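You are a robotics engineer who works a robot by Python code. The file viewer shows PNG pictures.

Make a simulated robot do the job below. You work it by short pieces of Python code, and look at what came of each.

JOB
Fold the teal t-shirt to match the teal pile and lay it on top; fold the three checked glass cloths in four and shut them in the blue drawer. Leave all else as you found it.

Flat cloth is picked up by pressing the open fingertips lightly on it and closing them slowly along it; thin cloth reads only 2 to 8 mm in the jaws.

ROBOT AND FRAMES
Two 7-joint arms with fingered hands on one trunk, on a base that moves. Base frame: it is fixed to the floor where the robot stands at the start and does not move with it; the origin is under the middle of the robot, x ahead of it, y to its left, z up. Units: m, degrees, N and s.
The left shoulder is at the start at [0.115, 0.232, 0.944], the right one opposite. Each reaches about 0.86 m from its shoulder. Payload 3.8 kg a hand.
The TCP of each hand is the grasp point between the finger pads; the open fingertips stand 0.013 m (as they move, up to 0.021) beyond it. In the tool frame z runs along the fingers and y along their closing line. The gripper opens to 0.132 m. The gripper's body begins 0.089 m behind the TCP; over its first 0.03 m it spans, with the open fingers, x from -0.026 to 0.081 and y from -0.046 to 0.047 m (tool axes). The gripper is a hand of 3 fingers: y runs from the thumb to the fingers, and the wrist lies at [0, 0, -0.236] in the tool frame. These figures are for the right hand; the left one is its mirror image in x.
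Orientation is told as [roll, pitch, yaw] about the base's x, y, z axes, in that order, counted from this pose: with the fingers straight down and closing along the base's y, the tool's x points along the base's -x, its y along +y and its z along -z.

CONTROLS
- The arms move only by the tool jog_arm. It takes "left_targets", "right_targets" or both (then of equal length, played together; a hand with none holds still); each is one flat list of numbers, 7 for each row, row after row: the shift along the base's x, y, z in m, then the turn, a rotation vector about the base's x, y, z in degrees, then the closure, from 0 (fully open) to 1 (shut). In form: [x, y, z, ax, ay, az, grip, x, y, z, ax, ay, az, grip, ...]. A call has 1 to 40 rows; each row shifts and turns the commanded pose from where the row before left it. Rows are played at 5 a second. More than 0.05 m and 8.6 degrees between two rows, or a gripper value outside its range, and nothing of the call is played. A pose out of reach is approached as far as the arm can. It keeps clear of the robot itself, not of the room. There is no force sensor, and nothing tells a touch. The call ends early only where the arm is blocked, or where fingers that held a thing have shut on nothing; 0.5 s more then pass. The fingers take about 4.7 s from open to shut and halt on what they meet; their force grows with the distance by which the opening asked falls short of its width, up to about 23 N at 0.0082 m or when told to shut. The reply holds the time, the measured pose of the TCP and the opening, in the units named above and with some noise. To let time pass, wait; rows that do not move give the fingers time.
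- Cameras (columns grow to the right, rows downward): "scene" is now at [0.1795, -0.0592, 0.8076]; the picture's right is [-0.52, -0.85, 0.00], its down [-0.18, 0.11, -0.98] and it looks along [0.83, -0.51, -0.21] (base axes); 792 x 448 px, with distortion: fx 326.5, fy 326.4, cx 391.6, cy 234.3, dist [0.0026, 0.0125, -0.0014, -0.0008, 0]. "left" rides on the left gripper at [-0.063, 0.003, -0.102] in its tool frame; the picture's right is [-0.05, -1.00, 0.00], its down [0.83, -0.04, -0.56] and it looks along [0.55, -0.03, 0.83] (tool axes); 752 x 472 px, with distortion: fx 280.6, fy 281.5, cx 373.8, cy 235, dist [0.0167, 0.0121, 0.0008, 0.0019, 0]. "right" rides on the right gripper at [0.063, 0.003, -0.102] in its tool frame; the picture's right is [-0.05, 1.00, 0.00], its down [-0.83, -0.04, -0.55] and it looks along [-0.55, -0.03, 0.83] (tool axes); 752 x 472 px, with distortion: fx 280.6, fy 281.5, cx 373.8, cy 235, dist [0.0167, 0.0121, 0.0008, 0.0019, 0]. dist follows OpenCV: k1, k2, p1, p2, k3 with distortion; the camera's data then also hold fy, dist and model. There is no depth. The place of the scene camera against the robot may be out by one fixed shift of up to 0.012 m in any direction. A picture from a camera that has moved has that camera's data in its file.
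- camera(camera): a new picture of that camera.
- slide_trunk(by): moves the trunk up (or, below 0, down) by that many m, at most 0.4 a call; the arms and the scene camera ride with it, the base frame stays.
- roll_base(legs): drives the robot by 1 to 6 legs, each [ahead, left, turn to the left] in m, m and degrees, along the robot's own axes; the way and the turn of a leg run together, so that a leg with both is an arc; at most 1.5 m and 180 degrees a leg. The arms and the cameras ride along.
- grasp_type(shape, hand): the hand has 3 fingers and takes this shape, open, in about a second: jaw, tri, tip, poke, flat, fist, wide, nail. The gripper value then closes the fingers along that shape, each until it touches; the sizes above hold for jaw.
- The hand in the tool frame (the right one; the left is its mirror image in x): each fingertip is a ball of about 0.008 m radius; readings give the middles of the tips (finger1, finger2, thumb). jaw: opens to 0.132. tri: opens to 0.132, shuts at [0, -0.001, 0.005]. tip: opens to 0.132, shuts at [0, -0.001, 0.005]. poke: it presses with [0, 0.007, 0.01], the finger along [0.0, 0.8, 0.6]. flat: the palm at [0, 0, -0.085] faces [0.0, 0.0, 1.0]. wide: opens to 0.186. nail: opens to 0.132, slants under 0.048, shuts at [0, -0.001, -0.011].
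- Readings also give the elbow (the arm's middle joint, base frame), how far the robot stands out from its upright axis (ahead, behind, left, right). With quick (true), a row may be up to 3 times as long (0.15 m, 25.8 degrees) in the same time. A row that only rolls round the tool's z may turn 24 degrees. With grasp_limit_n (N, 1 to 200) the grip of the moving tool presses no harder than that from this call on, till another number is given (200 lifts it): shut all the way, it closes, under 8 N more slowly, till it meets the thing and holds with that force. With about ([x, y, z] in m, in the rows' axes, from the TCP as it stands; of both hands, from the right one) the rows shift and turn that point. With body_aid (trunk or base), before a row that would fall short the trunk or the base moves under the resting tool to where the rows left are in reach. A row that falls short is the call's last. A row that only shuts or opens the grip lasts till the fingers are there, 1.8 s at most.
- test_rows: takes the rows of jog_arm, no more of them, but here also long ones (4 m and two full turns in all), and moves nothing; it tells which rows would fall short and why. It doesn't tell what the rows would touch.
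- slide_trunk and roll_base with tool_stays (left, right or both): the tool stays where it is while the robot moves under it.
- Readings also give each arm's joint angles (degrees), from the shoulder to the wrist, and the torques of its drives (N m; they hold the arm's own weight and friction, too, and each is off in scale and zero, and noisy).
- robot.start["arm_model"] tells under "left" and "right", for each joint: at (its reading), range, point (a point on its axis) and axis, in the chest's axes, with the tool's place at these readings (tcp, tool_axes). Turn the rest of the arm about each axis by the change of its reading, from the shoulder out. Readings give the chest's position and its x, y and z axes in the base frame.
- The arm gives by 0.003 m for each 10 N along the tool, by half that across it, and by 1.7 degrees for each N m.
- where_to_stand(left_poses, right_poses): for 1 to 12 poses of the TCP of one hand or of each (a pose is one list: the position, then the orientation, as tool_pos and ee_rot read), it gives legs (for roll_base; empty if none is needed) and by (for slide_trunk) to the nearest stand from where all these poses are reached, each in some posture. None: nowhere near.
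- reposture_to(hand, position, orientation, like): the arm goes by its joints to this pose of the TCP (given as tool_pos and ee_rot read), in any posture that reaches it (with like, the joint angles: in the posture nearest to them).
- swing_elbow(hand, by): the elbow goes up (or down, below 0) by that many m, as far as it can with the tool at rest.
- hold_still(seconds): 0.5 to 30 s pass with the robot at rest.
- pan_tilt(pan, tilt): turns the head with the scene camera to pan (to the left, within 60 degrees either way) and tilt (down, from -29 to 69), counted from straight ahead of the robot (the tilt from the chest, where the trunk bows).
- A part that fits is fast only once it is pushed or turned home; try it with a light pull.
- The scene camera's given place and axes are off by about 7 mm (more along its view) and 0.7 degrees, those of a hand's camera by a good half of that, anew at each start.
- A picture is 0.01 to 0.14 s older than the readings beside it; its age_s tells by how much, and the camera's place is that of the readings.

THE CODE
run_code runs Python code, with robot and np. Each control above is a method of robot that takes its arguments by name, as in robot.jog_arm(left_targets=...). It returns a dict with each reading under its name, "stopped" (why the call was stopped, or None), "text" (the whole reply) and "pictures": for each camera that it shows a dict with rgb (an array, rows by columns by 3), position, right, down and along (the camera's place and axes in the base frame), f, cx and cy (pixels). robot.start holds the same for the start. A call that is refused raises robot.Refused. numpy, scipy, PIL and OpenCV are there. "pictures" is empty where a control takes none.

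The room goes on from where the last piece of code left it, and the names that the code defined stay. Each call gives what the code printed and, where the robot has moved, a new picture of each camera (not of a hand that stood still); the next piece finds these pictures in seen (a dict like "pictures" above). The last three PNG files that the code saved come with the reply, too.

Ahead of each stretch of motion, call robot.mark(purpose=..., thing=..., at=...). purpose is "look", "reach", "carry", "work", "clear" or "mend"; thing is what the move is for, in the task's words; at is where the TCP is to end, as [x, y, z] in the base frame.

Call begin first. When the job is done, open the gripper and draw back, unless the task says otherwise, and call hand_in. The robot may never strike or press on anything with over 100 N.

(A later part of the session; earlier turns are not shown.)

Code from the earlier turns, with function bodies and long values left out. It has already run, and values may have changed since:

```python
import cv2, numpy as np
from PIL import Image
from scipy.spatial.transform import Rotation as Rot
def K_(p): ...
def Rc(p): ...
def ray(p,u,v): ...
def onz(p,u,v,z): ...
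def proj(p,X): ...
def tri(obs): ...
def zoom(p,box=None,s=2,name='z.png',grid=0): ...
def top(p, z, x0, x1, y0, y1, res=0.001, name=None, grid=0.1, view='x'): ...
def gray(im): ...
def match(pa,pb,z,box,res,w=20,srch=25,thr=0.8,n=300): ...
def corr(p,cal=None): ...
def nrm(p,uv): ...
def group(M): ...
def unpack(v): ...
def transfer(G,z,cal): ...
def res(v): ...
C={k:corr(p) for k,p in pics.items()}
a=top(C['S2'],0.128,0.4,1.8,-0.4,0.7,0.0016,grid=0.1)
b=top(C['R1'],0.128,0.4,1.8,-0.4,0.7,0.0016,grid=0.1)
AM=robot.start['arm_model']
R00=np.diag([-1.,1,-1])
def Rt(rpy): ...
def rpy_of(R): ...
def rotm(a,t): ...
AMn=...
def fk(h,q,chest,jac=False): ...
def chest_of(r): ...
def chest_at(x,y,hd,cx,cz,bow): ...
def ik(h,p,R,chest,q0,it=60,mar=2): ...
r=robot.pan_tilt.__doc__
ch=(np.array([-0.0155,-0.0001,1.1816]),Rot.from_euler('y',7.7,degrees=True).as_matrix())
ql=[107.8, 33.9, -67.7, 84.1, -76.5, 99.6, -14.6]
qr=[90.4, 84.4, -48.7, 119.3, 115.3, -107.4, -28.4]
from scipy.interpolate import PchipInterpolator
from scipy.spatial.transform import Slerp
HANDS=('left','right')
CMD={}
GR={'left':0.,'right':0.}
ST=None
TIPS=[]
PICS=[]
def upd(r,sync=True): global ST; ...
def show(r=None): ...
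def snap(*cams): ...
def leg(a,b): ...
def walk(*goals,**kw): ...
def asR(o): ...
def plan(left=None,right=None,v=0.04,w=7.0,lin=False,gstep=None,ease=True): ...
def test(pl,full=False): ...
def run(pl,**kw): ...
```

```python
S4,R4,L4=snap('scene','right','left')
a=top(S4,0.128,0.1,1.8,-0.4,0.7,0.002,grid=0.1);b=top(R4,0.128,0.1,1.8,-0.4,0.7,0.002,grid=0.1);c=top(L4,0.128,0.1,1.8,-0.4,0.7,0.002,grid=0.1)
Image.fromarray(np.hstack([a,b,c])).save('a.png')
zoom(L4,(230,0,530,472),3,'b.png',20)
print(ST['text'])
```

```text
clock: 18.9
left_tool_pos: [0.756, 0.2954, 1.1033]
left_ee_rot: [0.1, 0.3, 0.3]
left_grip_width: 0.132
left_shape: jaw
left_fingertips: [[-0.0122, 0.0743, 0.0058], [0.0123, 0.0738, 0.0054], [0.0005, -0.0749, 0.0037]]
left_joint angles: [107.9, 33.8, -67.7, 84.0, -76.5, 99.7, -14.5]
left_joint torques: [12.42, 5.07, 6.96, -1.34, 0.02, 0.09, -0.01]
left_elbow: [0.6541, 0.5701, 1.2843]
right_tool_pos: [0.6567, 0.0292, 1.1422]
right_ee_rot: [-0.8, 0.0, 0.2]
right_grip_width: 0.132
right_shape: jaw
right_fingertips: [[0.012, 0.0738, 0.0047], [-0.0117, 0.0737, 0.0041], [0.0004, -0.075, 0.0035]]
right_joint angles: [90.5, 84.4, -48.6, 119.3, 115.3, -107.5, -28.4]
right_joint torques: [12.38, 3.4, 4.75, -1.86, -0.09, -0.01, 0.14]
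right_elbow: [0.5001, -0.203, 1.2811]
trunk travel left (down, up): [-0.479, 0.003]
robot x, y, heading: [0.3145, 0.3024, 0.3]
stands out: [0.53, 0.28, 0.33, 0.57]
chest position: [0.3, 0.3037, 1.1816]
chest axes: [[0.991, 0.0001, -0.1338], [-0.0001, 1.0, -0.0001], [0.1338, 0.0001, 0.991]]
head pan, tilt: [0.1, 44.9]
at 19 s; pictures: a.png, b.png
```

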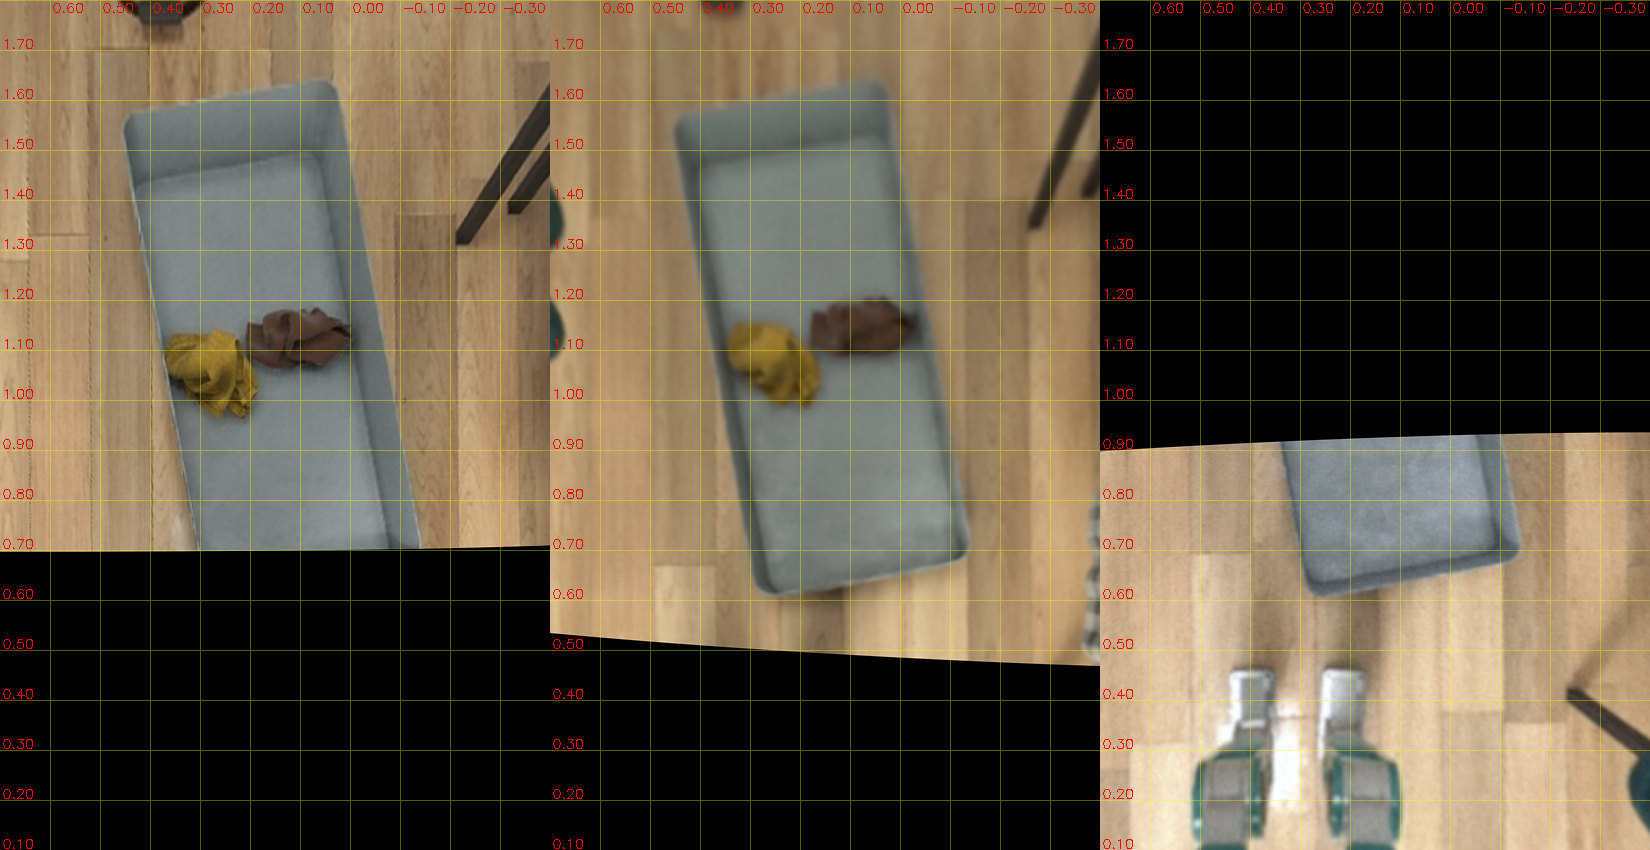

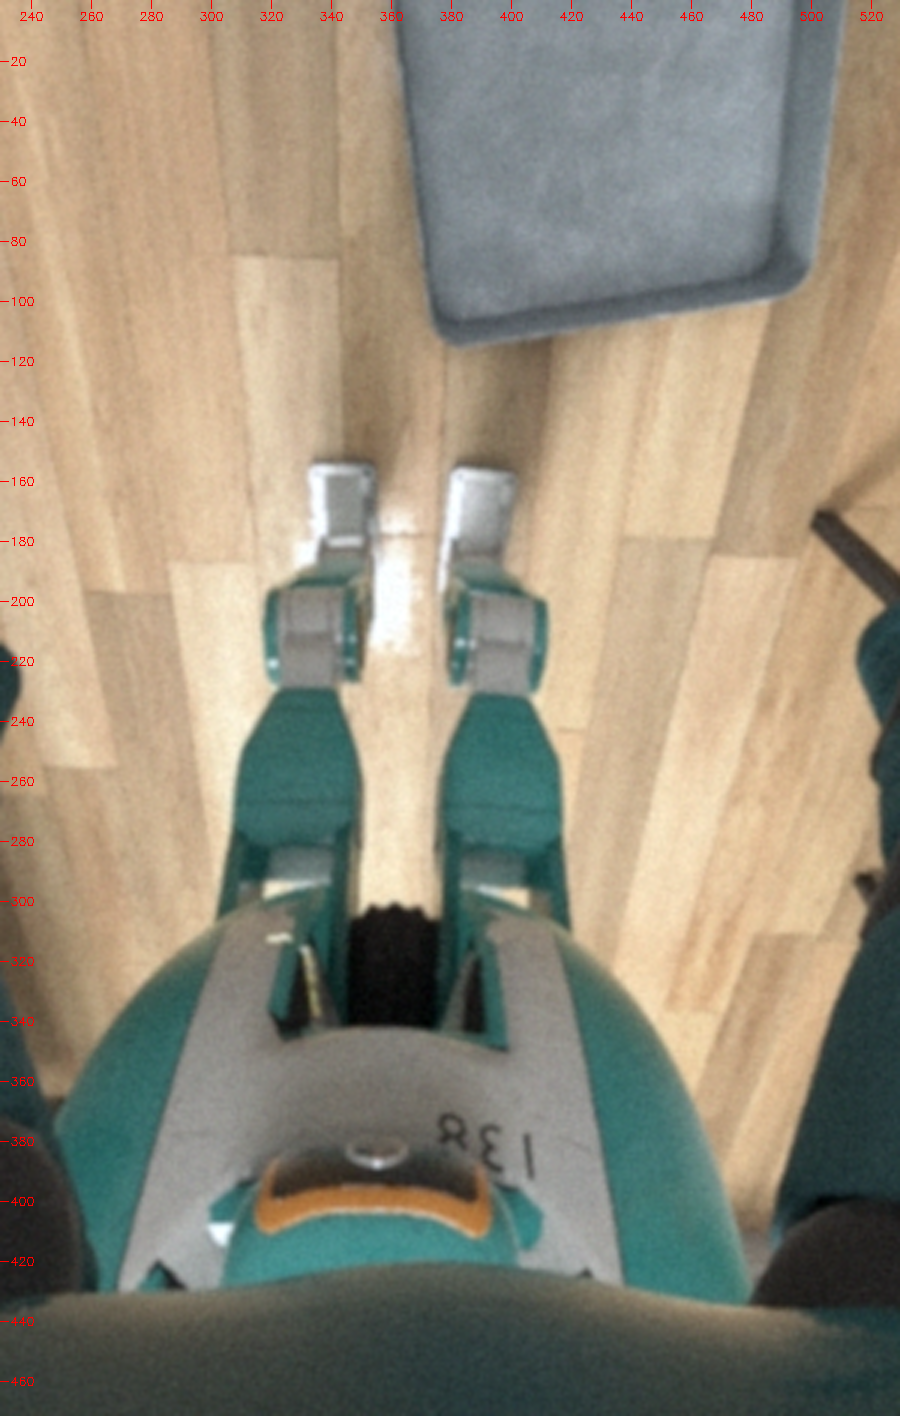

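```python
def wts(**kw):
    r=robot.where_to_stand(**kw)
    if r['legs'] is None: return None
    a=np.array(ST['robot x, y, heading'],float)
    for f,l,t in r['legs']:
        th=np.radians(t);d=np.array([f,l])
        if abs(th)>1e-4: d=np.array([[np.sin(th),np.cos(th)-1],[1-np.cos(th),np.sin(th)]])/th@d
        h=np.radians(a[2]);a[:2]+=np.array([[np.cos(h),-np.sin(h)],[np.sin(h),np.cos(h)]])@d;a[2]+=t
    return np.round(a,3),r['by']
for name,p in dict(handle=[1.134,-0.245,0.705,-60,0,0],pile=[1.3,-0.45,0.85,0,0,0],red=[1.35,-0.85,0.83,-30,0,0],hemfar=[1.09,-0.81,0.81,-30,0,0],hemnear=[1.0,-0.34,0.81,0,0,0],sleeve=[0.6,-0.95,0.81,-30,0,0],sleeve0=[0.6,-0.95,0.81,0,0,0],sleeve45=[0.6,-0.95,0.81,-45,0,0],
    tubmid=[1.04,0.365,0.105,0,-35,10],tubnear=[0.64,0.07,0.105,0,0,100],tubright=[1.16,-0.06,0.105,0,-35,10],brown=[-0.3,-1.0,0.85,0,0,0],sink=[1.3,1.5,0.95,30,0,0]).items():
    print(name,'L',wts(left_poses=[p]),'R',wts(right_poses=[p]))
```

```text
handle L (array([  0.316,   0.002, -59.7  ]), -0.4) R (array([0.688, 0.604, 0.3  ]), -0.4)
pile L None R None
red L None R None
hemfar L None R None
hemnear L (array([  0.316,   0.002, -89.7  ]), -0.2) R (array([ 0.316,  0.002, 30.3  ]), -0.2)
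sleeve L (array([  0.018,  -0.374, -89.7  ]), -0.2) R (array([ 0.018, -0.374, 15.3  ]), -0.2)
sleeve0 L (array([  0.018,  -0.449, -89.7  ]), -0.1) R (array([ 0.018, -0.374, 15.3  ]), -0.2)
sleeve45 L (array([  0.018,  -0.374, -89.7  ]), -0.1) R (array([ 0.018, -0.374, 15.3  ]), -0.1)
tubmid L (array([  0.538,   0.604, -89.7  ]), -0.4) R (array([0.613, 0.604, 0.3  ]), -0.4)
tubnear L (array([  0.241,   0.077, -14.7  ]), -0.4) R (array([0.314, 0.302, 0.3  ]), -0.4)
tubright L None R None
brown L (array([ -0.73 ,  -0.678, -59.7  ]), 0.0) R (array([-0.057, -0.375,  0.3  ]), 0.0)
sink L (array([1.063, 0.681, 0.3  ]), -0.1) R None
at 19 s; pictures: scene
```

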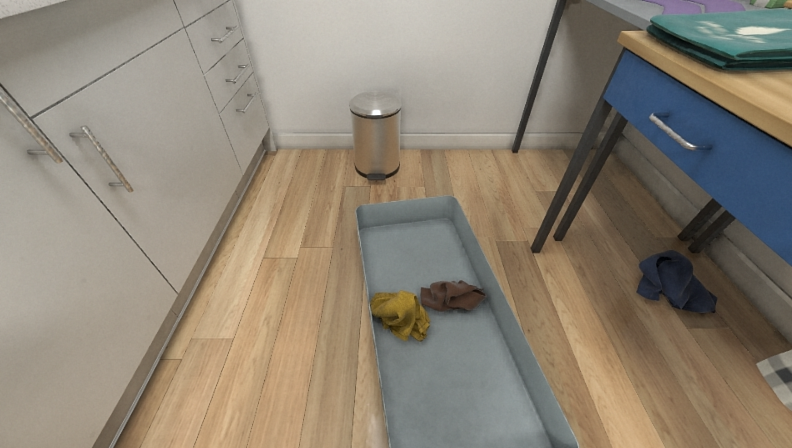

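```python
robot.mark(purpose="reach",thing="the tub that stands in the way before the table",at=[1.043,0.365,0.105])
walk((0.29,0.42,-20));show()
def rob(p,z=None):
    x,y,h=ST['robot x, y, heading'];h=np.radians(h)
    return np.array([x+p[0]*np.cos(h)-p[1]*np.sin(h),y+p[0]*np.sin(h)+p[1]*np.cos(h),p[2]])
def Rz(a): return Rot.from_euler('z',a,degrees=True).as_matrix()
def Rx(a): return Rot.from_euler('x',a,degrees=True).as_matrix()
def Ry(a): return Rot.from_euler('y',a,degrees=True).as_matrix()
def ori(h,cam_az,tilt=0,tilt_az=None):
    """camera side toward azimuth cam_az; fingers lean by tilt toward tilt_az (default: cam_az)"""
    R=Rz(cam_az+(0 if h=='left' else 180))@R00
    a=cam_az if tilt_az is None else tilt_az
    return Rz(a)@Ry(-tilt)@Rz(-a)@R
hd=ST['robot x, y, heading'][2]
pr=rob([0.52,-0.18,0.82]);Rr_=ori('right',hd+15,40)
q,e,ea,pts=ik('right',pr,Rr_,chest_of(ST),[60,20,-50,80,-100,50,0]);print(q,e,ea,pts[3],pr,rpy_of(Rr_))
cc=chest_at(*ST['robot x, y, heading'],0.12,0.705,62)
q2,e,ea,pts=ik('right',pr-[0,0,0.479],Rr_,cc,q);print(q2,e,ea,pts[3])
pl=plan(left=[([0.93,0.38,0.80],ori('left',10,35),0.45)]);r=test(pl,True)
```

```text
left [0.7022, 0.2611, 1.1035] [0.1, 0.3, -19.9] w 0.132 q [108.0, 33.8, -67.7, 84.0, -76.5, 99.7, -14.5] elb [0.702, 0.5539, 1.2841]
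right [0.517, 0.0459, 1.1427] [-0.8, 0.0, -20.1] w 0.132 q [90.5, 84.4, -48.6, 119.3, 115.3, -107.5, -28.4] elb [0.2901, -0.118, 1.2811]
t 21.0 base [0.2916, 0.4196, -20.1] out [0.53, 0.28, 0.33, 0.57] chest [0.2774, 0.4268, 1.1815] bow 7.6 trunk [-0.479, 0.002]
[  54.9498   59.2403  -69.0113  111.6932 -151.323    54.4896  -24.4069] 9.293477035964375e-05 0.016501729808500436 [ 0.3432 -0.0965  1.0812] [0.7181 0.0719 0.82  ] [  0.   40.  174.9]
[  67.1574   71.1497  -31.6624  139.0827 -162.       73.8889  -29.4684] 8.871565500601516e-05 0.040950528510306936 [ 0.3651 -0.1354  0.5132]
11 rows; every row is in reach
left fingertips at the last pose, as now bent (base frame): [[0.93, 0.455, 0.803], [0.911, 0.451, 0.789], [0.946, 0.306, 0.797]]
at 21 s; pictures: scene, right, left
```

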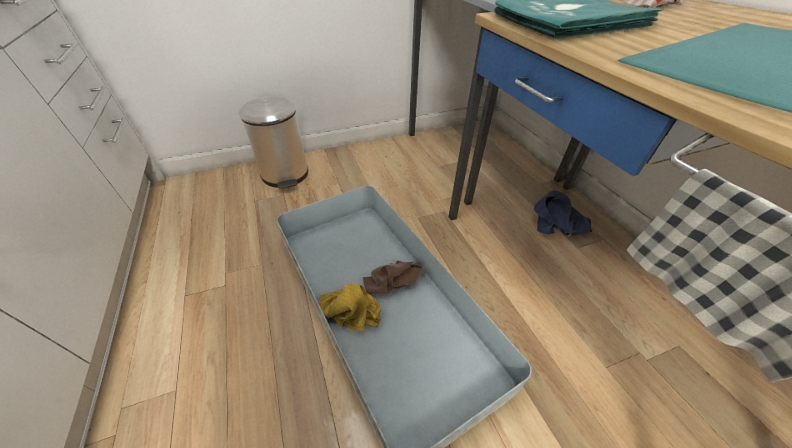

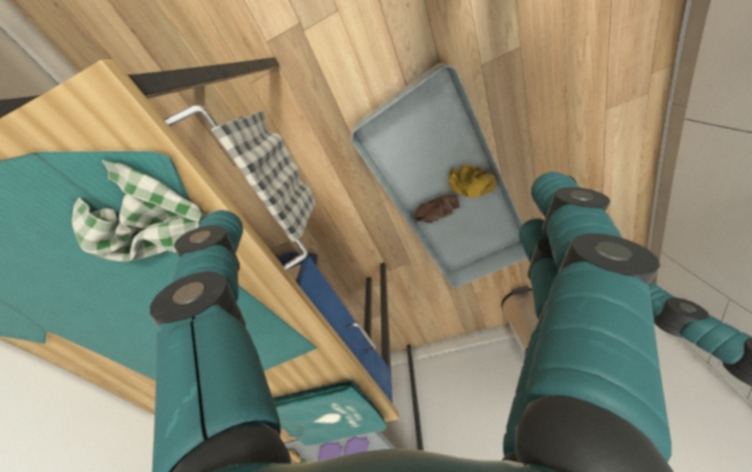

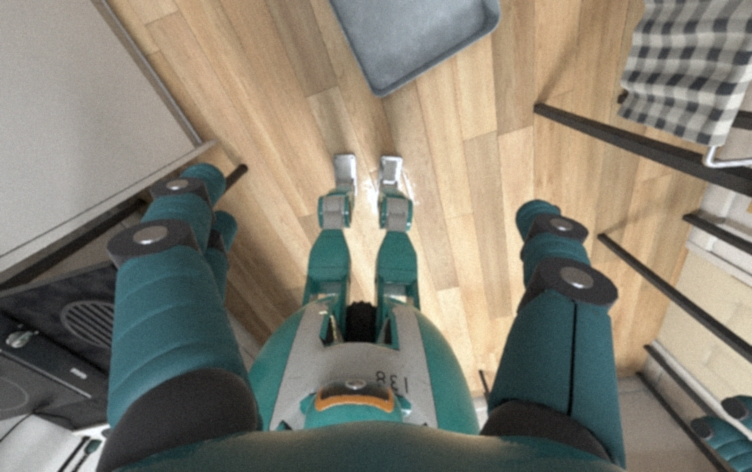

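```python
S5,R5,L5=snap('scene','right','left')
pr=rob([0.58,-0.17,0.78]);Rr_=ori('right',hd+15,40)
q,e,ea,pts=ik('right',pr,Rr_,chest_of(ST),[60,30,-70,70,-120,40,0]);print(q,e,ea,pts[3],pr,rpy_of(Rr_))
q2,e,ea,pts=ik('right',pr-[0,0,0.479],Rr_,cc,q);print(q2,e,ea,pts[3])
run(pl)
upd(robot.reposture_to(hand='right',position=[float(x) for x in pr],orientation=[float(x) for x in rpy_of(Rr_)],like=[float(x) for x in q]));show()
upd(robot.slide_trunk(by=-0.3));show()
```

```text
[  66.3252   51.8365  -84.0321   93.2624 -149.3691   41.9916  -19.6996] 1.642341434065593e-06 0.000578043382202379 [ 0.4022 -0.071   1.0954] [0.7779 0.0606 0.78  ] [  0.   40.  174.9]
[  86.3431   73.5666  -53.2736  124.5893 -162.       63.0495  -21.4844] 5.307080526842982e-05 0.02766429358068665 [ 0.4266 -0.1407  0.5399]
left [0.9301, 0.3801, 0.7999] [-0.1, -35.1, 10.1] w 0.0722 q [79.9, 36.0, -91.1, 76.1, -133.5, 68.9, 13.9] elb [0.7137, 0.6141, 1.122]
right [0.7776, 0.0607, 0.7799] [0.2, 40.1, 175.0] w 0.132 q [64.3, 51.5, -81.3, 93.2, -149.5, 42.9, -21.8] elb [0.398, -0.071, 1.0881]
t 30.3 base [0.2916, 0.4198, -20.1] out [0.65, 0.28, 0.4, 0.5] chest [0.2772, 0.4267, 1.1818] bow 7.6 trunk [-0.479, 0.002]
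left [0.931, 0.3794, 0.5017] [-0.1, -35.1, 10.0] w 0.0722 q [92.4, 52.2, -69.8, 103.5, -148.5, 90.4, 15.4] elb [0.7862, 0.6502, 0.75]
right [0.7773, 0.0606, 0.4809] [0.1, 39.8, 175.0] w 0.132 q [62.0, 59.2, -44.7, 115.9, -158.6, 62.2, -34.6] elb [0.389, -0.1061, 0.692]
t 34.5 base [0.2916, 0.4198, -20.1] out [0.66, 0.3, 0.44, 0.53] chest [0.3679, 0.3934, 0.8849] bow 39.5 trunk [-0.179, 0.302]
at 35 s; pictures: scene, right, left
```

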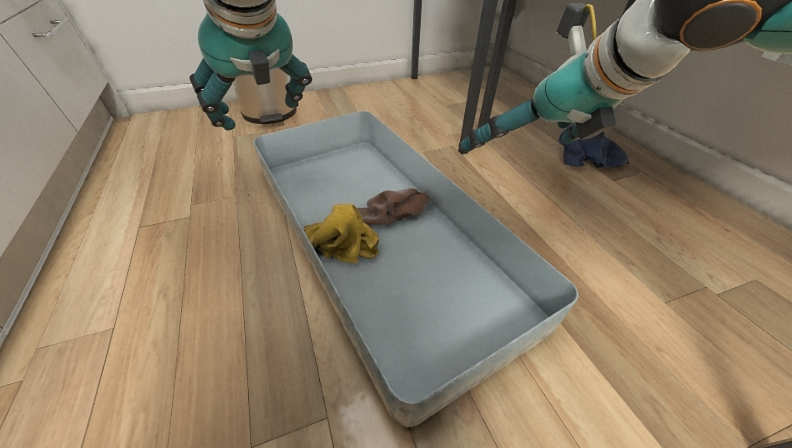

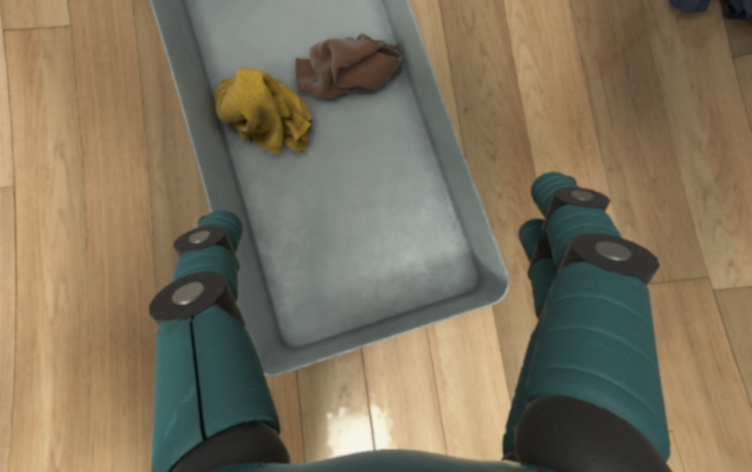

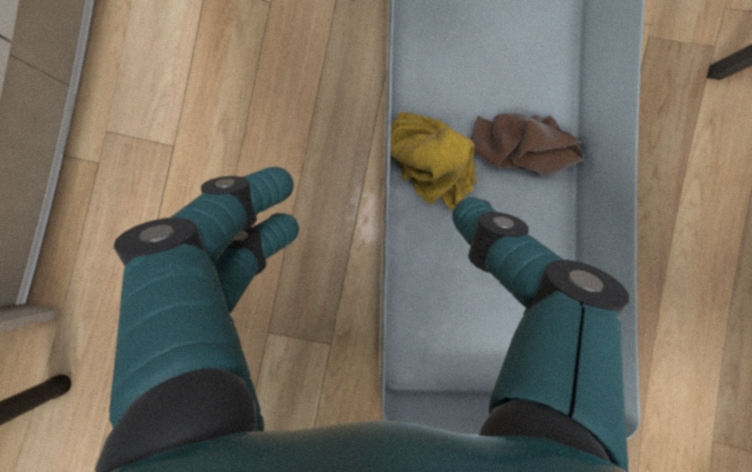

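```python
S6,R6,L6=snap('scene','right','left')
zoom(S6,(440,0,792,200),4,'a.png',20)
upd(robot.slide_trunk(by=-0.175));show()
S7,L7=snap('scene','left')
pl=plan(left=[([1.035,0.364,0.17],ori('left',10,38)),([1.045,0.366,0.10],None),([1.06,0.62,0.10],ori('left',5,38)),([1.07,0.85,0.10],ori('left',2,38))]);r=test(pl,True)
a=top(S7,0.128,0.5,1.7,-0.2,0.6,0.0015,grid=0.1);b=top(L7,0.128,0.5,1.7,-0.2,0.6,0.0015,grid=0.1)
Image.fromarray(np.hstack([a,b])).save('b.png')
```

```text
left [0.9299, 0.3792, 0.3249] [0.0, -34.8, 9.9] w 0.0722 q [89.5, 53.8, -60.5, 113.7, -155.2, 99.4, 14.0] elb [0.8081, 0.655, 0.5349]
right [0.7778, 0.0608, 0.3055] [0.0, 39.8, 174.9] w 0.132 q [59.2, 59.9, -37.7, 124.7, -163.9, 66.9, -35.1] elb [0.3971, -0.1159, 0.4958]
t 37.2 base [0.2916, 0.4198, -20.1] out [0.65, 0.29, 0.46, 0.54] chest [0.4144, 0.376, 0.7123] bow 47.6 trunk [-0.004, 0.477]
21 rows; left hand would fall short: row 13, 14, 15, 16, 17, 18, 19, 20 (row 13: joint 5 at its end (1 is at the shoulder); short by 0.007 m and 0.0 degrees; another posture of the arm reaches the last pose; with body_aid the robot looks for a place from which the rows are in reach)
left fingertips at the last pose, as now bent (base frame): [[1.082, 0.895, 0.104], [1.063, 0.894, 0.089], [1.075, 0.806, 0.097]]
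at 37 s; pictures: scene, right, left, a.png, b.png
```

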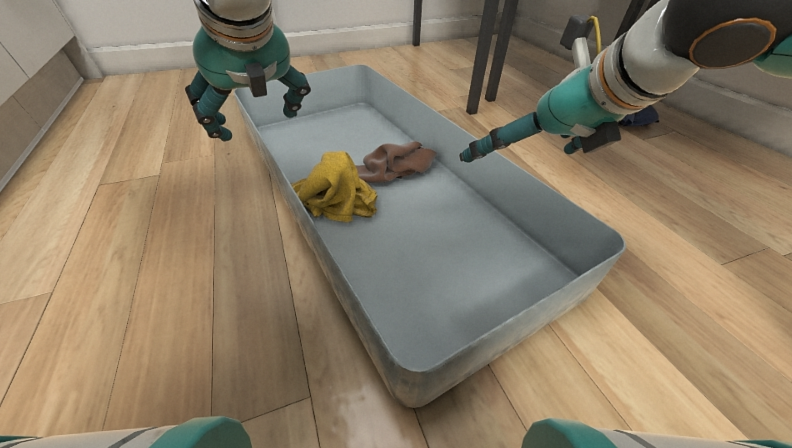

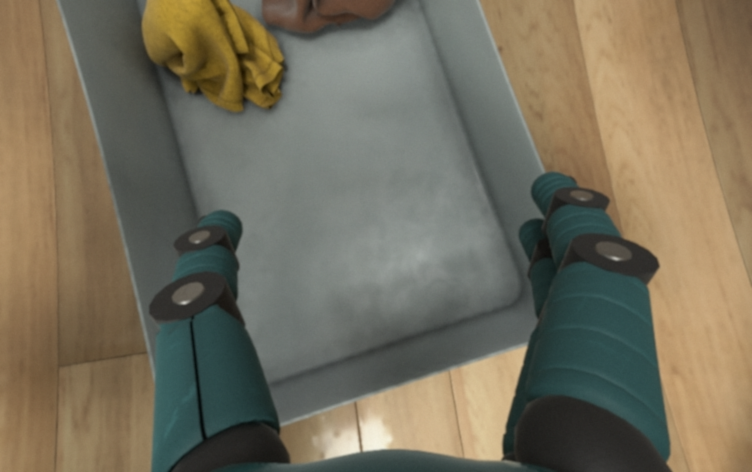

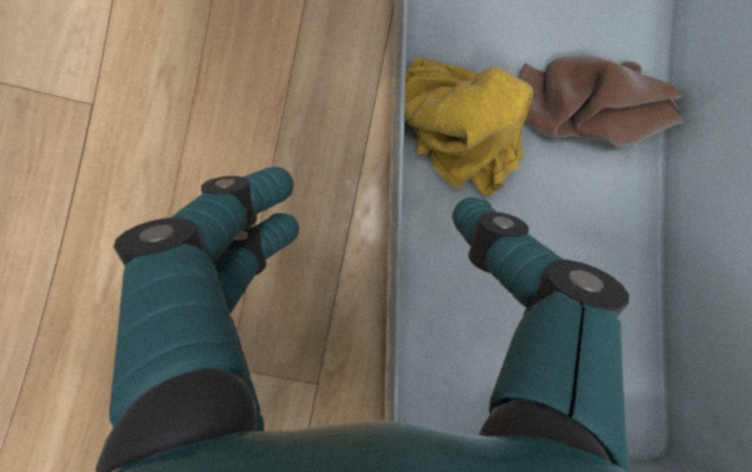

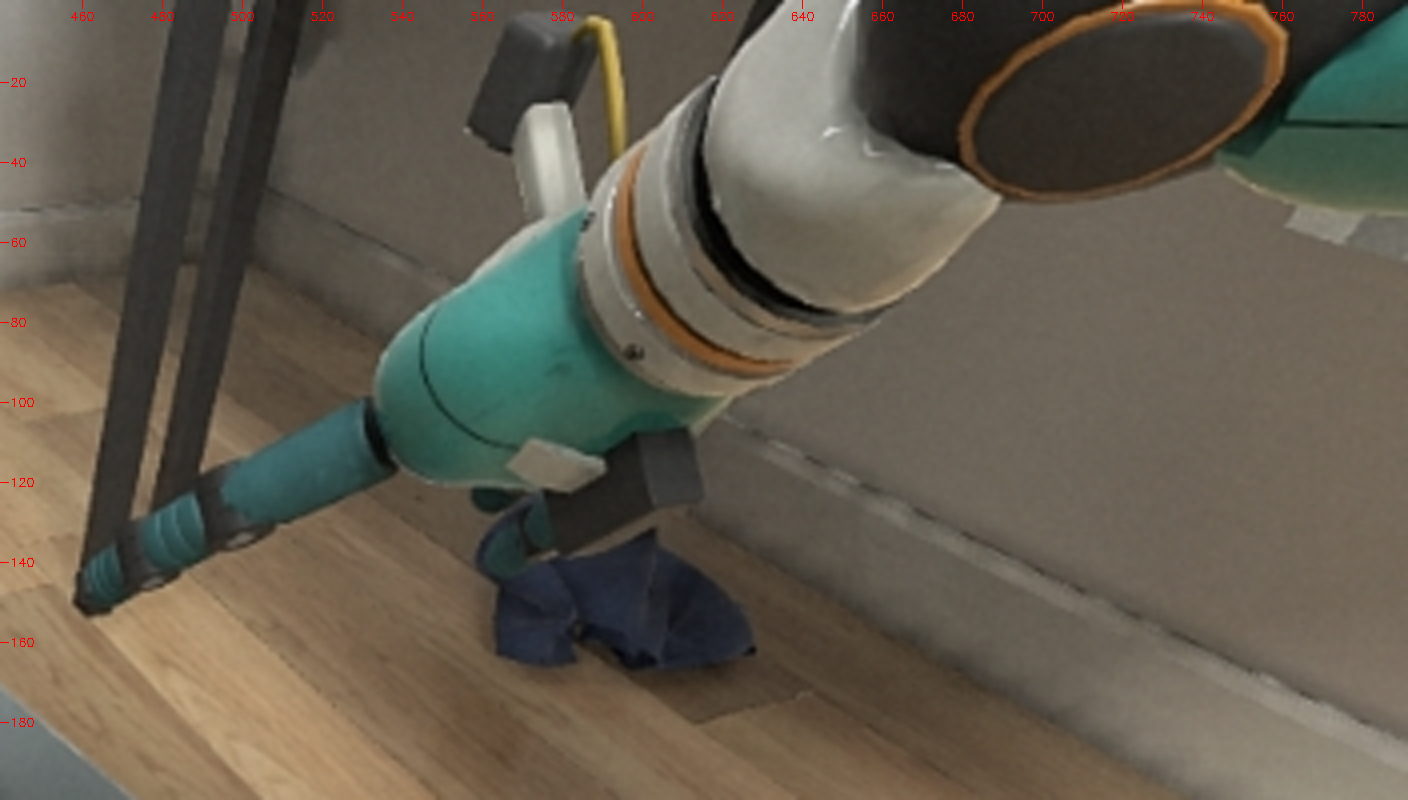

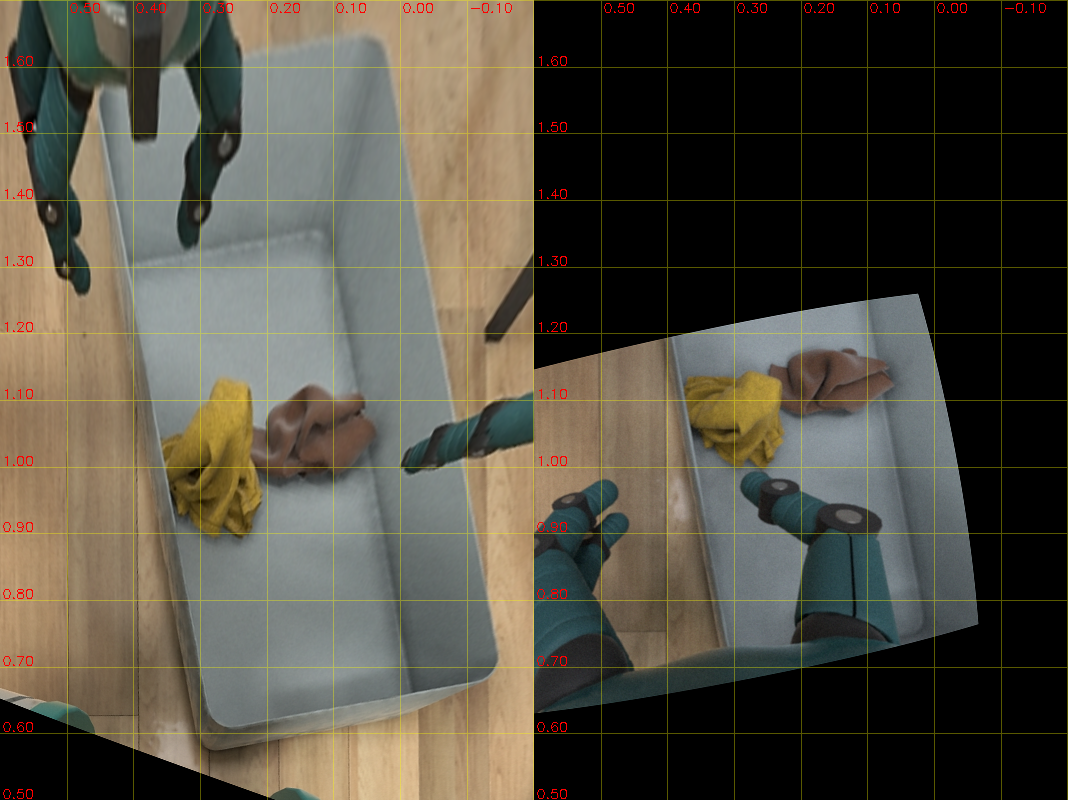

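```python
for t0,t1,t2 in[(25,10,20),(20,5,15),(25,15,25),(15,15,15),(30,0,20)]:
    pl=plan(left=[([1.015,0.363,0.17],ori('left',10,t0)),([1.03,0.366,0.105],None),([1.045,0.62,0.105],ori('left',5,t1)),([1.06,0.84,0.105],ori('left',1,t2))]);print(t0,t1,t2);r=test(pl,True)
```

```text
25 10 20
20 rows; left hand would fall short: row 20 (row 20: the arm is stretched; short by 0.018 m and 1.0 degrees; no clear posture reaches the last pose from here; it does with the base 0.071 m ahead and 0.071 to the left; with body_aid the robot looks for a place from which the rows are in reach)
left fingertips at the last pose, as now bent (base frame): [[1.073, 0.885, 0.105], [1.05, 0.884, 0.096], [1.063, 0.796, 0.102]]
20 5 15
20 rows; left hand would fall short: row 19, 20 (row 19: the arm is stretched; short by 0.037 m and 2.0 degrees; no clear posture reaches the last pose from here; it does with the base 0.071 m ahead and 0.071 to the left; with body_aid the robot looks for a place from which the rows are in reach)
left fingertips at the last pose, as now bent (base frame): [[1.073, 0.885, 0.104], [1.049, 0.884, 0.097], [1.062, 0.796, 0.101]]
25 15 25
20 rows; every row is in reach
left fingertips at the last pose, as now bent (base frame): [[1.073, 0.885, 0.106], [1.051, 0.884, 0.096], [1.063, 0.796, 0.102]]
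15 15 15
20 rows; left hand would fall short: row 19, 20 (row 19: the arm is stretched; short by 0.02 m and 0.0 degrees; no clear posture reaches the last pose from here; it does with the base 0.071 m ahead and 0.071 to the left; with body_aid the robot looks for a place from which the rows are in reach)
left fingertips at the last pose, as now bent (base frame): [[1.073, 0.885, 0.104], [1.049, 0.884, 0.097], [1.062, 0.796, 0.101]]
30 0 20
20 rows; left hand would fall short: row 19, 20 (row 19: the arm is stretched; short by 0.007 m and 1.0 degrees; no clear posture reaches the last pose from here; it does with the base 0.071 m ahead and 0.071 to the left; with body_aid the robot looks for a place from which the rows are in reach)
left fingertips at the last pose, as now bent (base frame): [[1.073, 0.885, 0.105], [1.05, 0.884, 0.096], [1.063, 0.796, 0.102]]
at 37 s; pictures: scene
```

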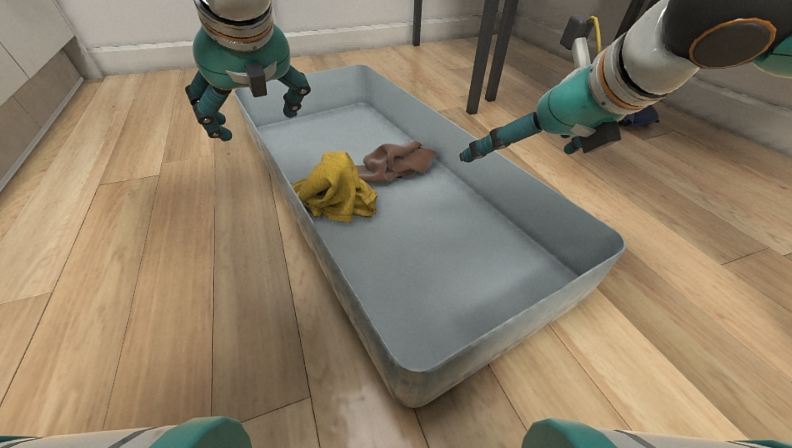

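```python
pl=plan(left=[([1.015,0.363,0.17],ori('left',10,24),0.55),([1.03,0.366,0.103],None,0.6)],v=[0.04,0.025]);run(pl);show()
def grip(left=None,right=None,n=1,**kw):
    a={}
    for h,g in(('left',left),('right',right)):
        if g is not None:
            a[h+'_targets']=[x for gg in np.linspace(GR[h],g,n+1)[1:] for x in [0,0,0,0,0,0,float(gg)]];GR[h]=g
    return upd(robot.jog_arm(**a,**kw),sync=False)
La=snap('left');zoom(La,None,1,'a.png')
print(ST['left_joint torques'])
grip(left=1.0);show();print(ST['left_joint torques'],ST['left_fingertips'])
```

```text
left [1.03, 0.3666, 0.1031] [-0.2, -24.0, 10.1] w 0.0526 q [91.4, 31.7, -66.1, 44.5, -146.1, 52.5, -6.9] elb [0.7781, 0.5439, 0.4839]
right [0.7777, 0.0607, 0.3051] [0.0, 39.8, 174.9] w 0.132 q [59.2, 59.9, -37.6, 124.6, -163.8, 66.9, -35.1] elb [0.3971, -0.1159, 0.4958]
t 39.4 base [0.2916, 0.4198, -20.1] out [0.75, 0.29, 0.35, 0.54] chest [0.4144, 0.376, 0.7121] bow 47.6 trunk [-0.004, 0.477]
[11.21, 4.93, 3.43, 1.33, -0.29, -0.04, 0.1]
left [1.0305, 0.3662, 0.1029] [-0.2, -24.1, 10.2] w 0.0025 q [91.5, 31.6, -66.1, 44.3, -146.2, 52.4, -6.9] elb [0.7781, 0.5428, 0.4841]
right [0.7777, 0.0606, 0.305] [0.0, 39.8, 174.9] w 0.132 q [59.1, 59.9, -37.6, 124.6, -163.8, 66.9, -35.1] elb [0.3961, -0.1161, 0.4962]
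t 41.9 base [0.2916, 0.4198, -20.2] out [0.74, 0.29, 0.35, 0.54] chest [0.4146, 0.376, 0.7121] bow 47.6 trunk [-0.004, 0.477]
[11.62, 5.13, 3.84, 0.98, -0.21, 0.46, -0.06] [[-0.0115, 0.0064, 0.0041], [0.0117, 0.0061, 0.0044], [0.0005, -0.0081, 0.0033]]
at 42 s; pictures: scene, left, a.png
```

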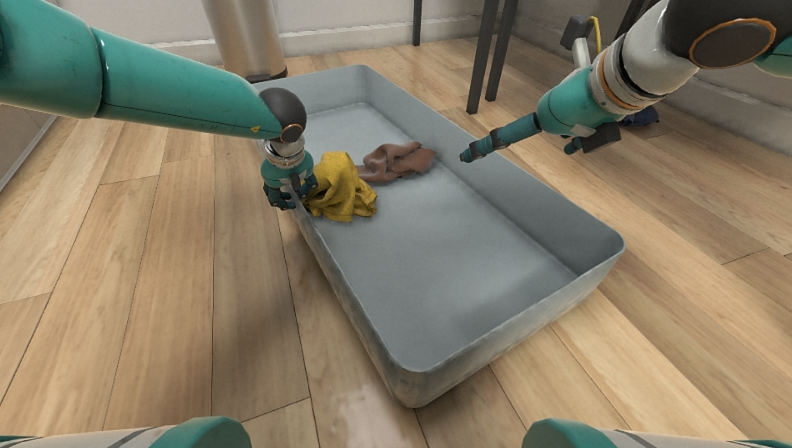

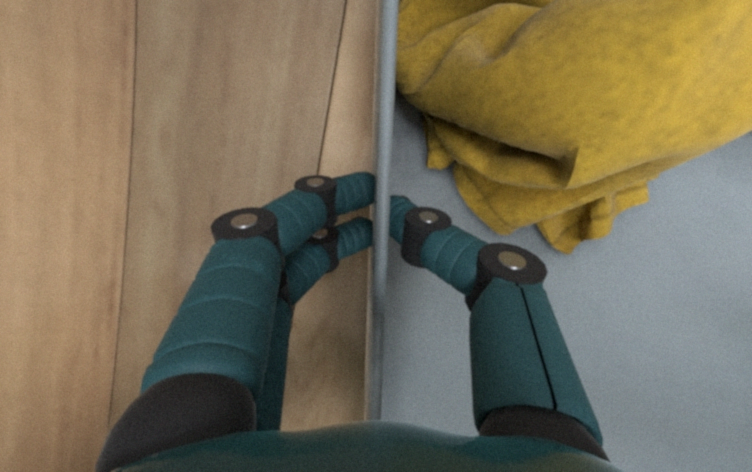

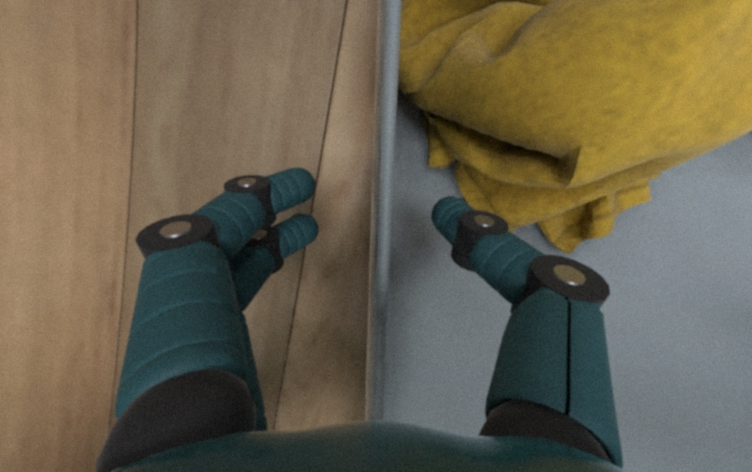

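```python
robot.mark(purpose="carry",thing="the tub, aside from the table for the work",at=[1.05,0.83,0.104])
TUB_GRASP=(CMD['left'][0].copy(),CMD['left'][1].copy());TUB_BASE=list(ST['robot x, y, heading'])
pl=plan(left=[([1.032,0.50,0.105],ori('left',8,24))],v=0.018);run(pl);show();print(ST['left_joint torques'],ST['left_fingertips'])
pl=plan(left=[([1.05,0.83,0.105],ori('left',2,24))],v=0.025);r=test(pl,True)
Sa=snap('scene');top(Sa,0.128,0.4,1.8,-0.2,1.1,0.0015,'a.png')
```

```text
left [1.0318, 0.4998, 0.1036] [-0.1, -24.0, 8.3] w 0.0023 q [81.4, 51.5, -65.0, 63.5, -144.8, 48.1, -7.9] elb [0.7798, 0.667, 0.499]
right [0.7779, 0.0607, 0.3046] [0.0, 39.8, 174.9] w 0.132 q [59.1, 59.9, -37.6, 124.6, -163.8, 66.9, -35.1] elb [0.3961, -0.1161, 0.4962]
t 44.0 base [0.2916, 0.4198, -20.1] out [0.7, 0.29, 0.46, 0.54] chest [0.4147, 0.3761, 0.7121] bow 47.7 trunk [-0.004, 0.477]
[9.59, 11.8, 6.86, 1.07, -0.49, -0.01, 0.05] [[-0.0113, 0.0042, 0.0043], [0.0117, 0.0061, 0.0044], [0.0005, -0.0081, 0.0033]]
15 rows; every row is in reach
left fingertips at the last pose, as now bent (base frame): [[1.063, 0.836, 0.107], [1.041, 0.836, 0.097], [1.052, 0.822, 0.103]]
at 44 s; pictures: scene, left, a.png
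```

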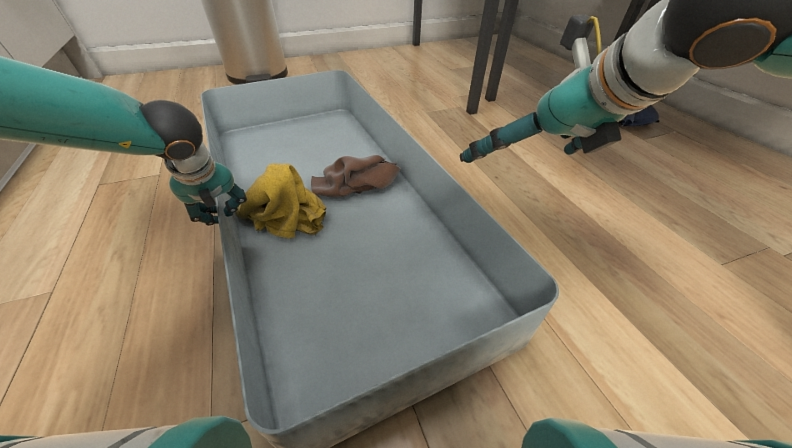

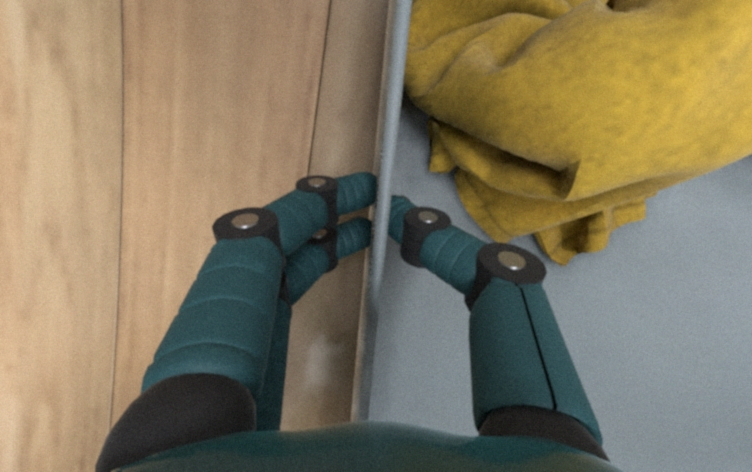

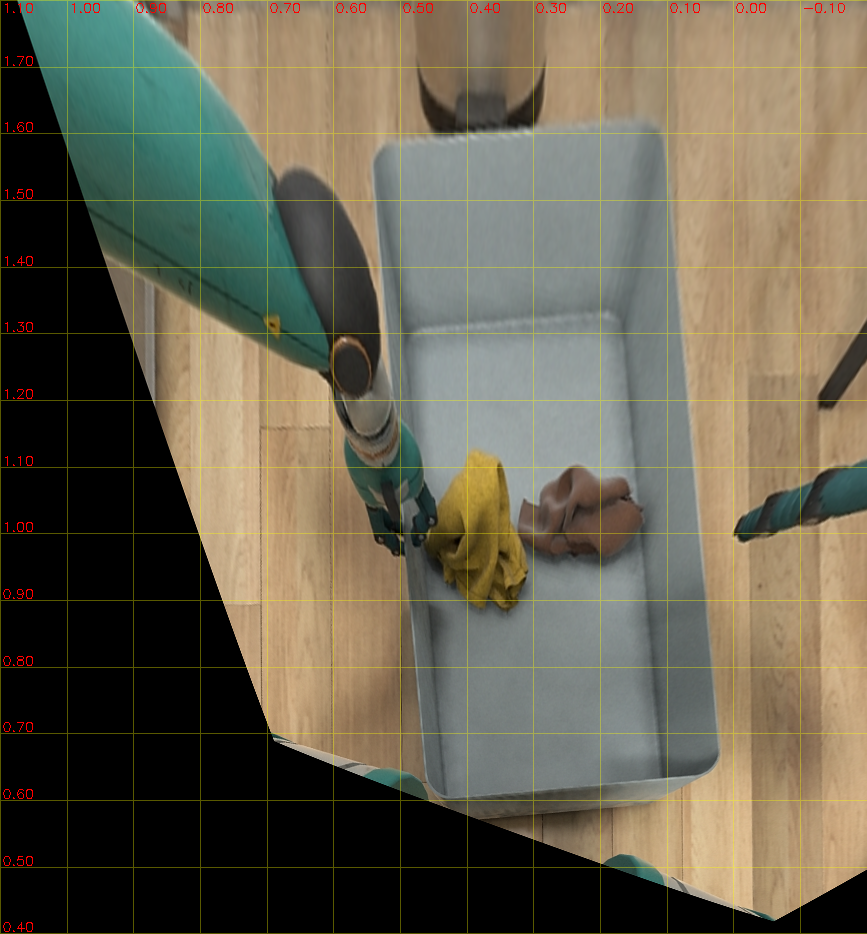

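```python
TUB_MID=(CMD['left'][0].copy(),CMD['left'][1].copy())
for yy,t in((0.88,30),(0.87,30),(0.86,28),(0.85,26)):
    pl=plan(left=[([1.04,0.69,0.105],ori('left',0,25)),([1.05,yy,0.105],ori('left',-4,t))],v=0.025,lin=True);r=test(pl,True)
    if 'every row' in r['text']: break
robot.mark(purpose="carry",thing="the tub, aside from the table for the work",at=[1.05,yy,0.105])
run(pl);show();print(ST['left_joint torques'],ST['left_fingertips'])
Sa,La=snap('scene','left');top(Sa,0.128,0.4,1.8,-0.2,1.1,0.0015,'a.png')
```

```text
17 rows; left hand would fall short: row 17 (row 17: the arm is stretched; short by 0.011 m and 0.0 degrees; no clear posture reaches the last pose from here; it does with the base 0.071 m ahead and 0.071 to the left; with body_aid the robot looks for a place from which the rows are in reach)
left fingertips at the last pose, as now bent (base frame): [[1.063, 0.884, 0.108], [1.042, 0.887, 0.096], [1.051, 0.871, 0.103]]
16 rows; left hand would fall short: row 16 (row 16: the arm is stretched; short by 0.005 m and 0.0 degrees; no clear posture reaches the last pose from here; it does with the base 0.071 m ahead and 0.071 to the left; with body_aid the robot looks for a place from which the rows are in reach)
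left fingertips at the last pose, as now bent (base frame): [[1.063, 0.875, 0.108], [1.042, 0.877, 0.096], [1.051, 0.861, 0.103]]
16 rows; every row is in reach
left fingertips at the last pose, as now bent (base frame): [[1.063, 0.864, 0.108], [1.042, 0.867, 0.096], [1.051, 0.851, 0.103]]
left [1.0499, 0.8587, 0.1044] [0.0, -28.0, -3.9] w 0.0022 q [65.0, 57.7, -35.4, 13.3, -56.3, 29.6, -141.0] elb [0.74, 0.7389, 0.496]
right [0.7778, 0.0607, 0.3047] [0.1, 39.8, 174.9] w 0.132 q [59.1, 59.9, -37.7, 124.6, -163.8, 66.9, -35.2] elb [0.3961, -0.1161, 0.4962]
t 47.7 base [0.2916, 0.4198, -20.1] out [0.63, 0.29, 0.72, 0.54] chest [0.4145, 0.3761, 0.7125] bow 47.6 trunk [-0.004, 0.477]
[4.83, 19.28, 2.45, -1.5, 0.27, -1.07, 0.11] [[-0.0125, 0.0072, 0.0041], [0.0117, 0.0061, 0.0044], [0.0005, -0.0081, 0.0033]]
at 48 s; pictures: scene, left, a.png
```

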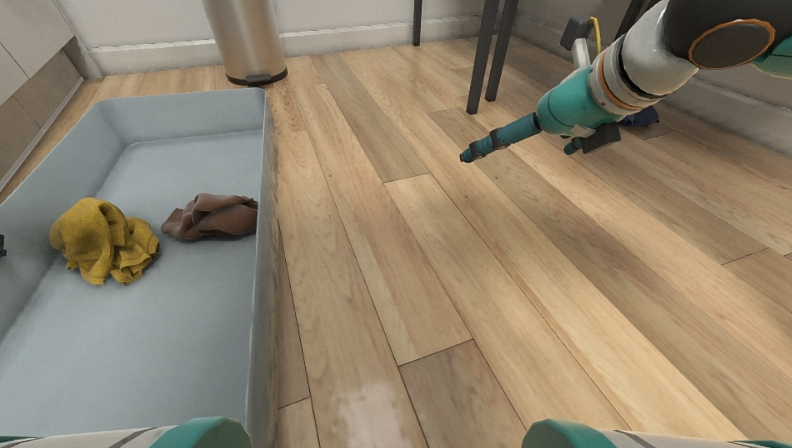

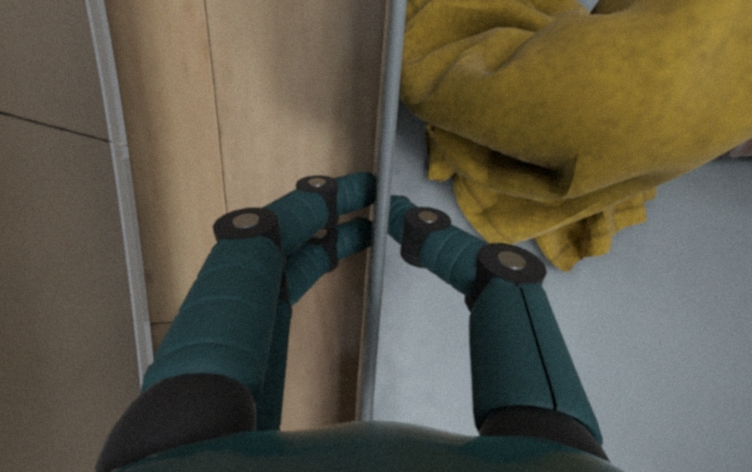

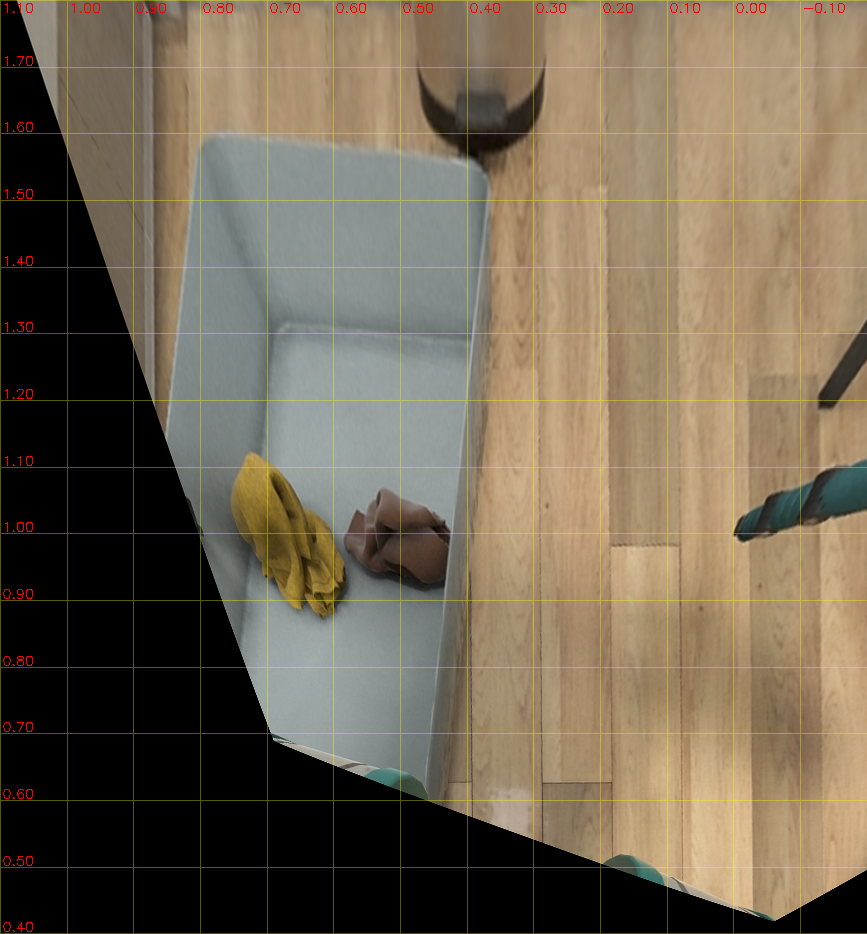

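```python
TUB_PARK=(CMD['left'][0].copy(),CMD['left'][1].copy())
robot.mark(purpose="clear",thing="the tub",at=[0.88,0.45,0.40])
grip(left=0.7)
pl=plan(left=[([1.035,0.85,0.17],None,0.62),([0.88,0.45,0.40],ori('left',-15,20),0.45)],v=[0.03,0.045]);r=test(pl,True);run(pl);show()
robot.mark(purpose="reach",thing="the green glass cloth that lies on the t-shirt",at=[0.56,-0.45,0.85])
upd(robot.slide_trunk(by=0.4));show()
```

```text
19 rows; every row is in reach
left fingertips at the last pose, as now bent (base frame): [[0.9, 0.473, 0.4], [0.878, 0.479, 0.392], [0.874, 0.422, 0.397]]
left [0.8802, 0.4499, 0.4009] [-0.1, -20.4, -14.9] w 0.0712 q [85.9, 80.4, -47.4, 134.0, -124.6, 85.7, -10.0] elb [0.7931, 0.7699, 0.6329]
right [0.7779, 0.0608, 0.3048] [0.0, 39.8, 174.9] w 0.132 q [59.2, 59.9, -37.6, 124.6, -163.8, 66.9, -35.1] elb [0.3969, -0.1159, 0.495]
t 53.8 base [0.2916, 0.4198, -20.1] out [0.63, 0.29, 0.56, 0.54] chest [0.4144, 0.376, 0.712] bow 47.6 trunk [-0.004, 0.477]
left [0.8801, 0.4504, 0.7989] [0.0, -20.3, -14.8] w 0.0712 q [70.0, 63.7, -48.8, 112.2, -123.9, 84.4, -24.2] elb [0.7219, 0.76, 1.0138]
right [0.7775, 0.0609, 0.7036] [0.0, 39.6, 174.9] w 0.132 q [51.2, 49.5, -43.9, 105.1, -154.6, 59.9, -43.6] elb [0.3669, -0.0709, 0.905]
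t 59.2 base [0.2916, 0.4198, -20.1] out [0.63, 0.28, 0.54, 0.51] chest [0.3223, 0.4104, 1.1048] bow 23.3 trunk [-0.404, 0.077]
at 59 s; pictures: scene, right, left
```

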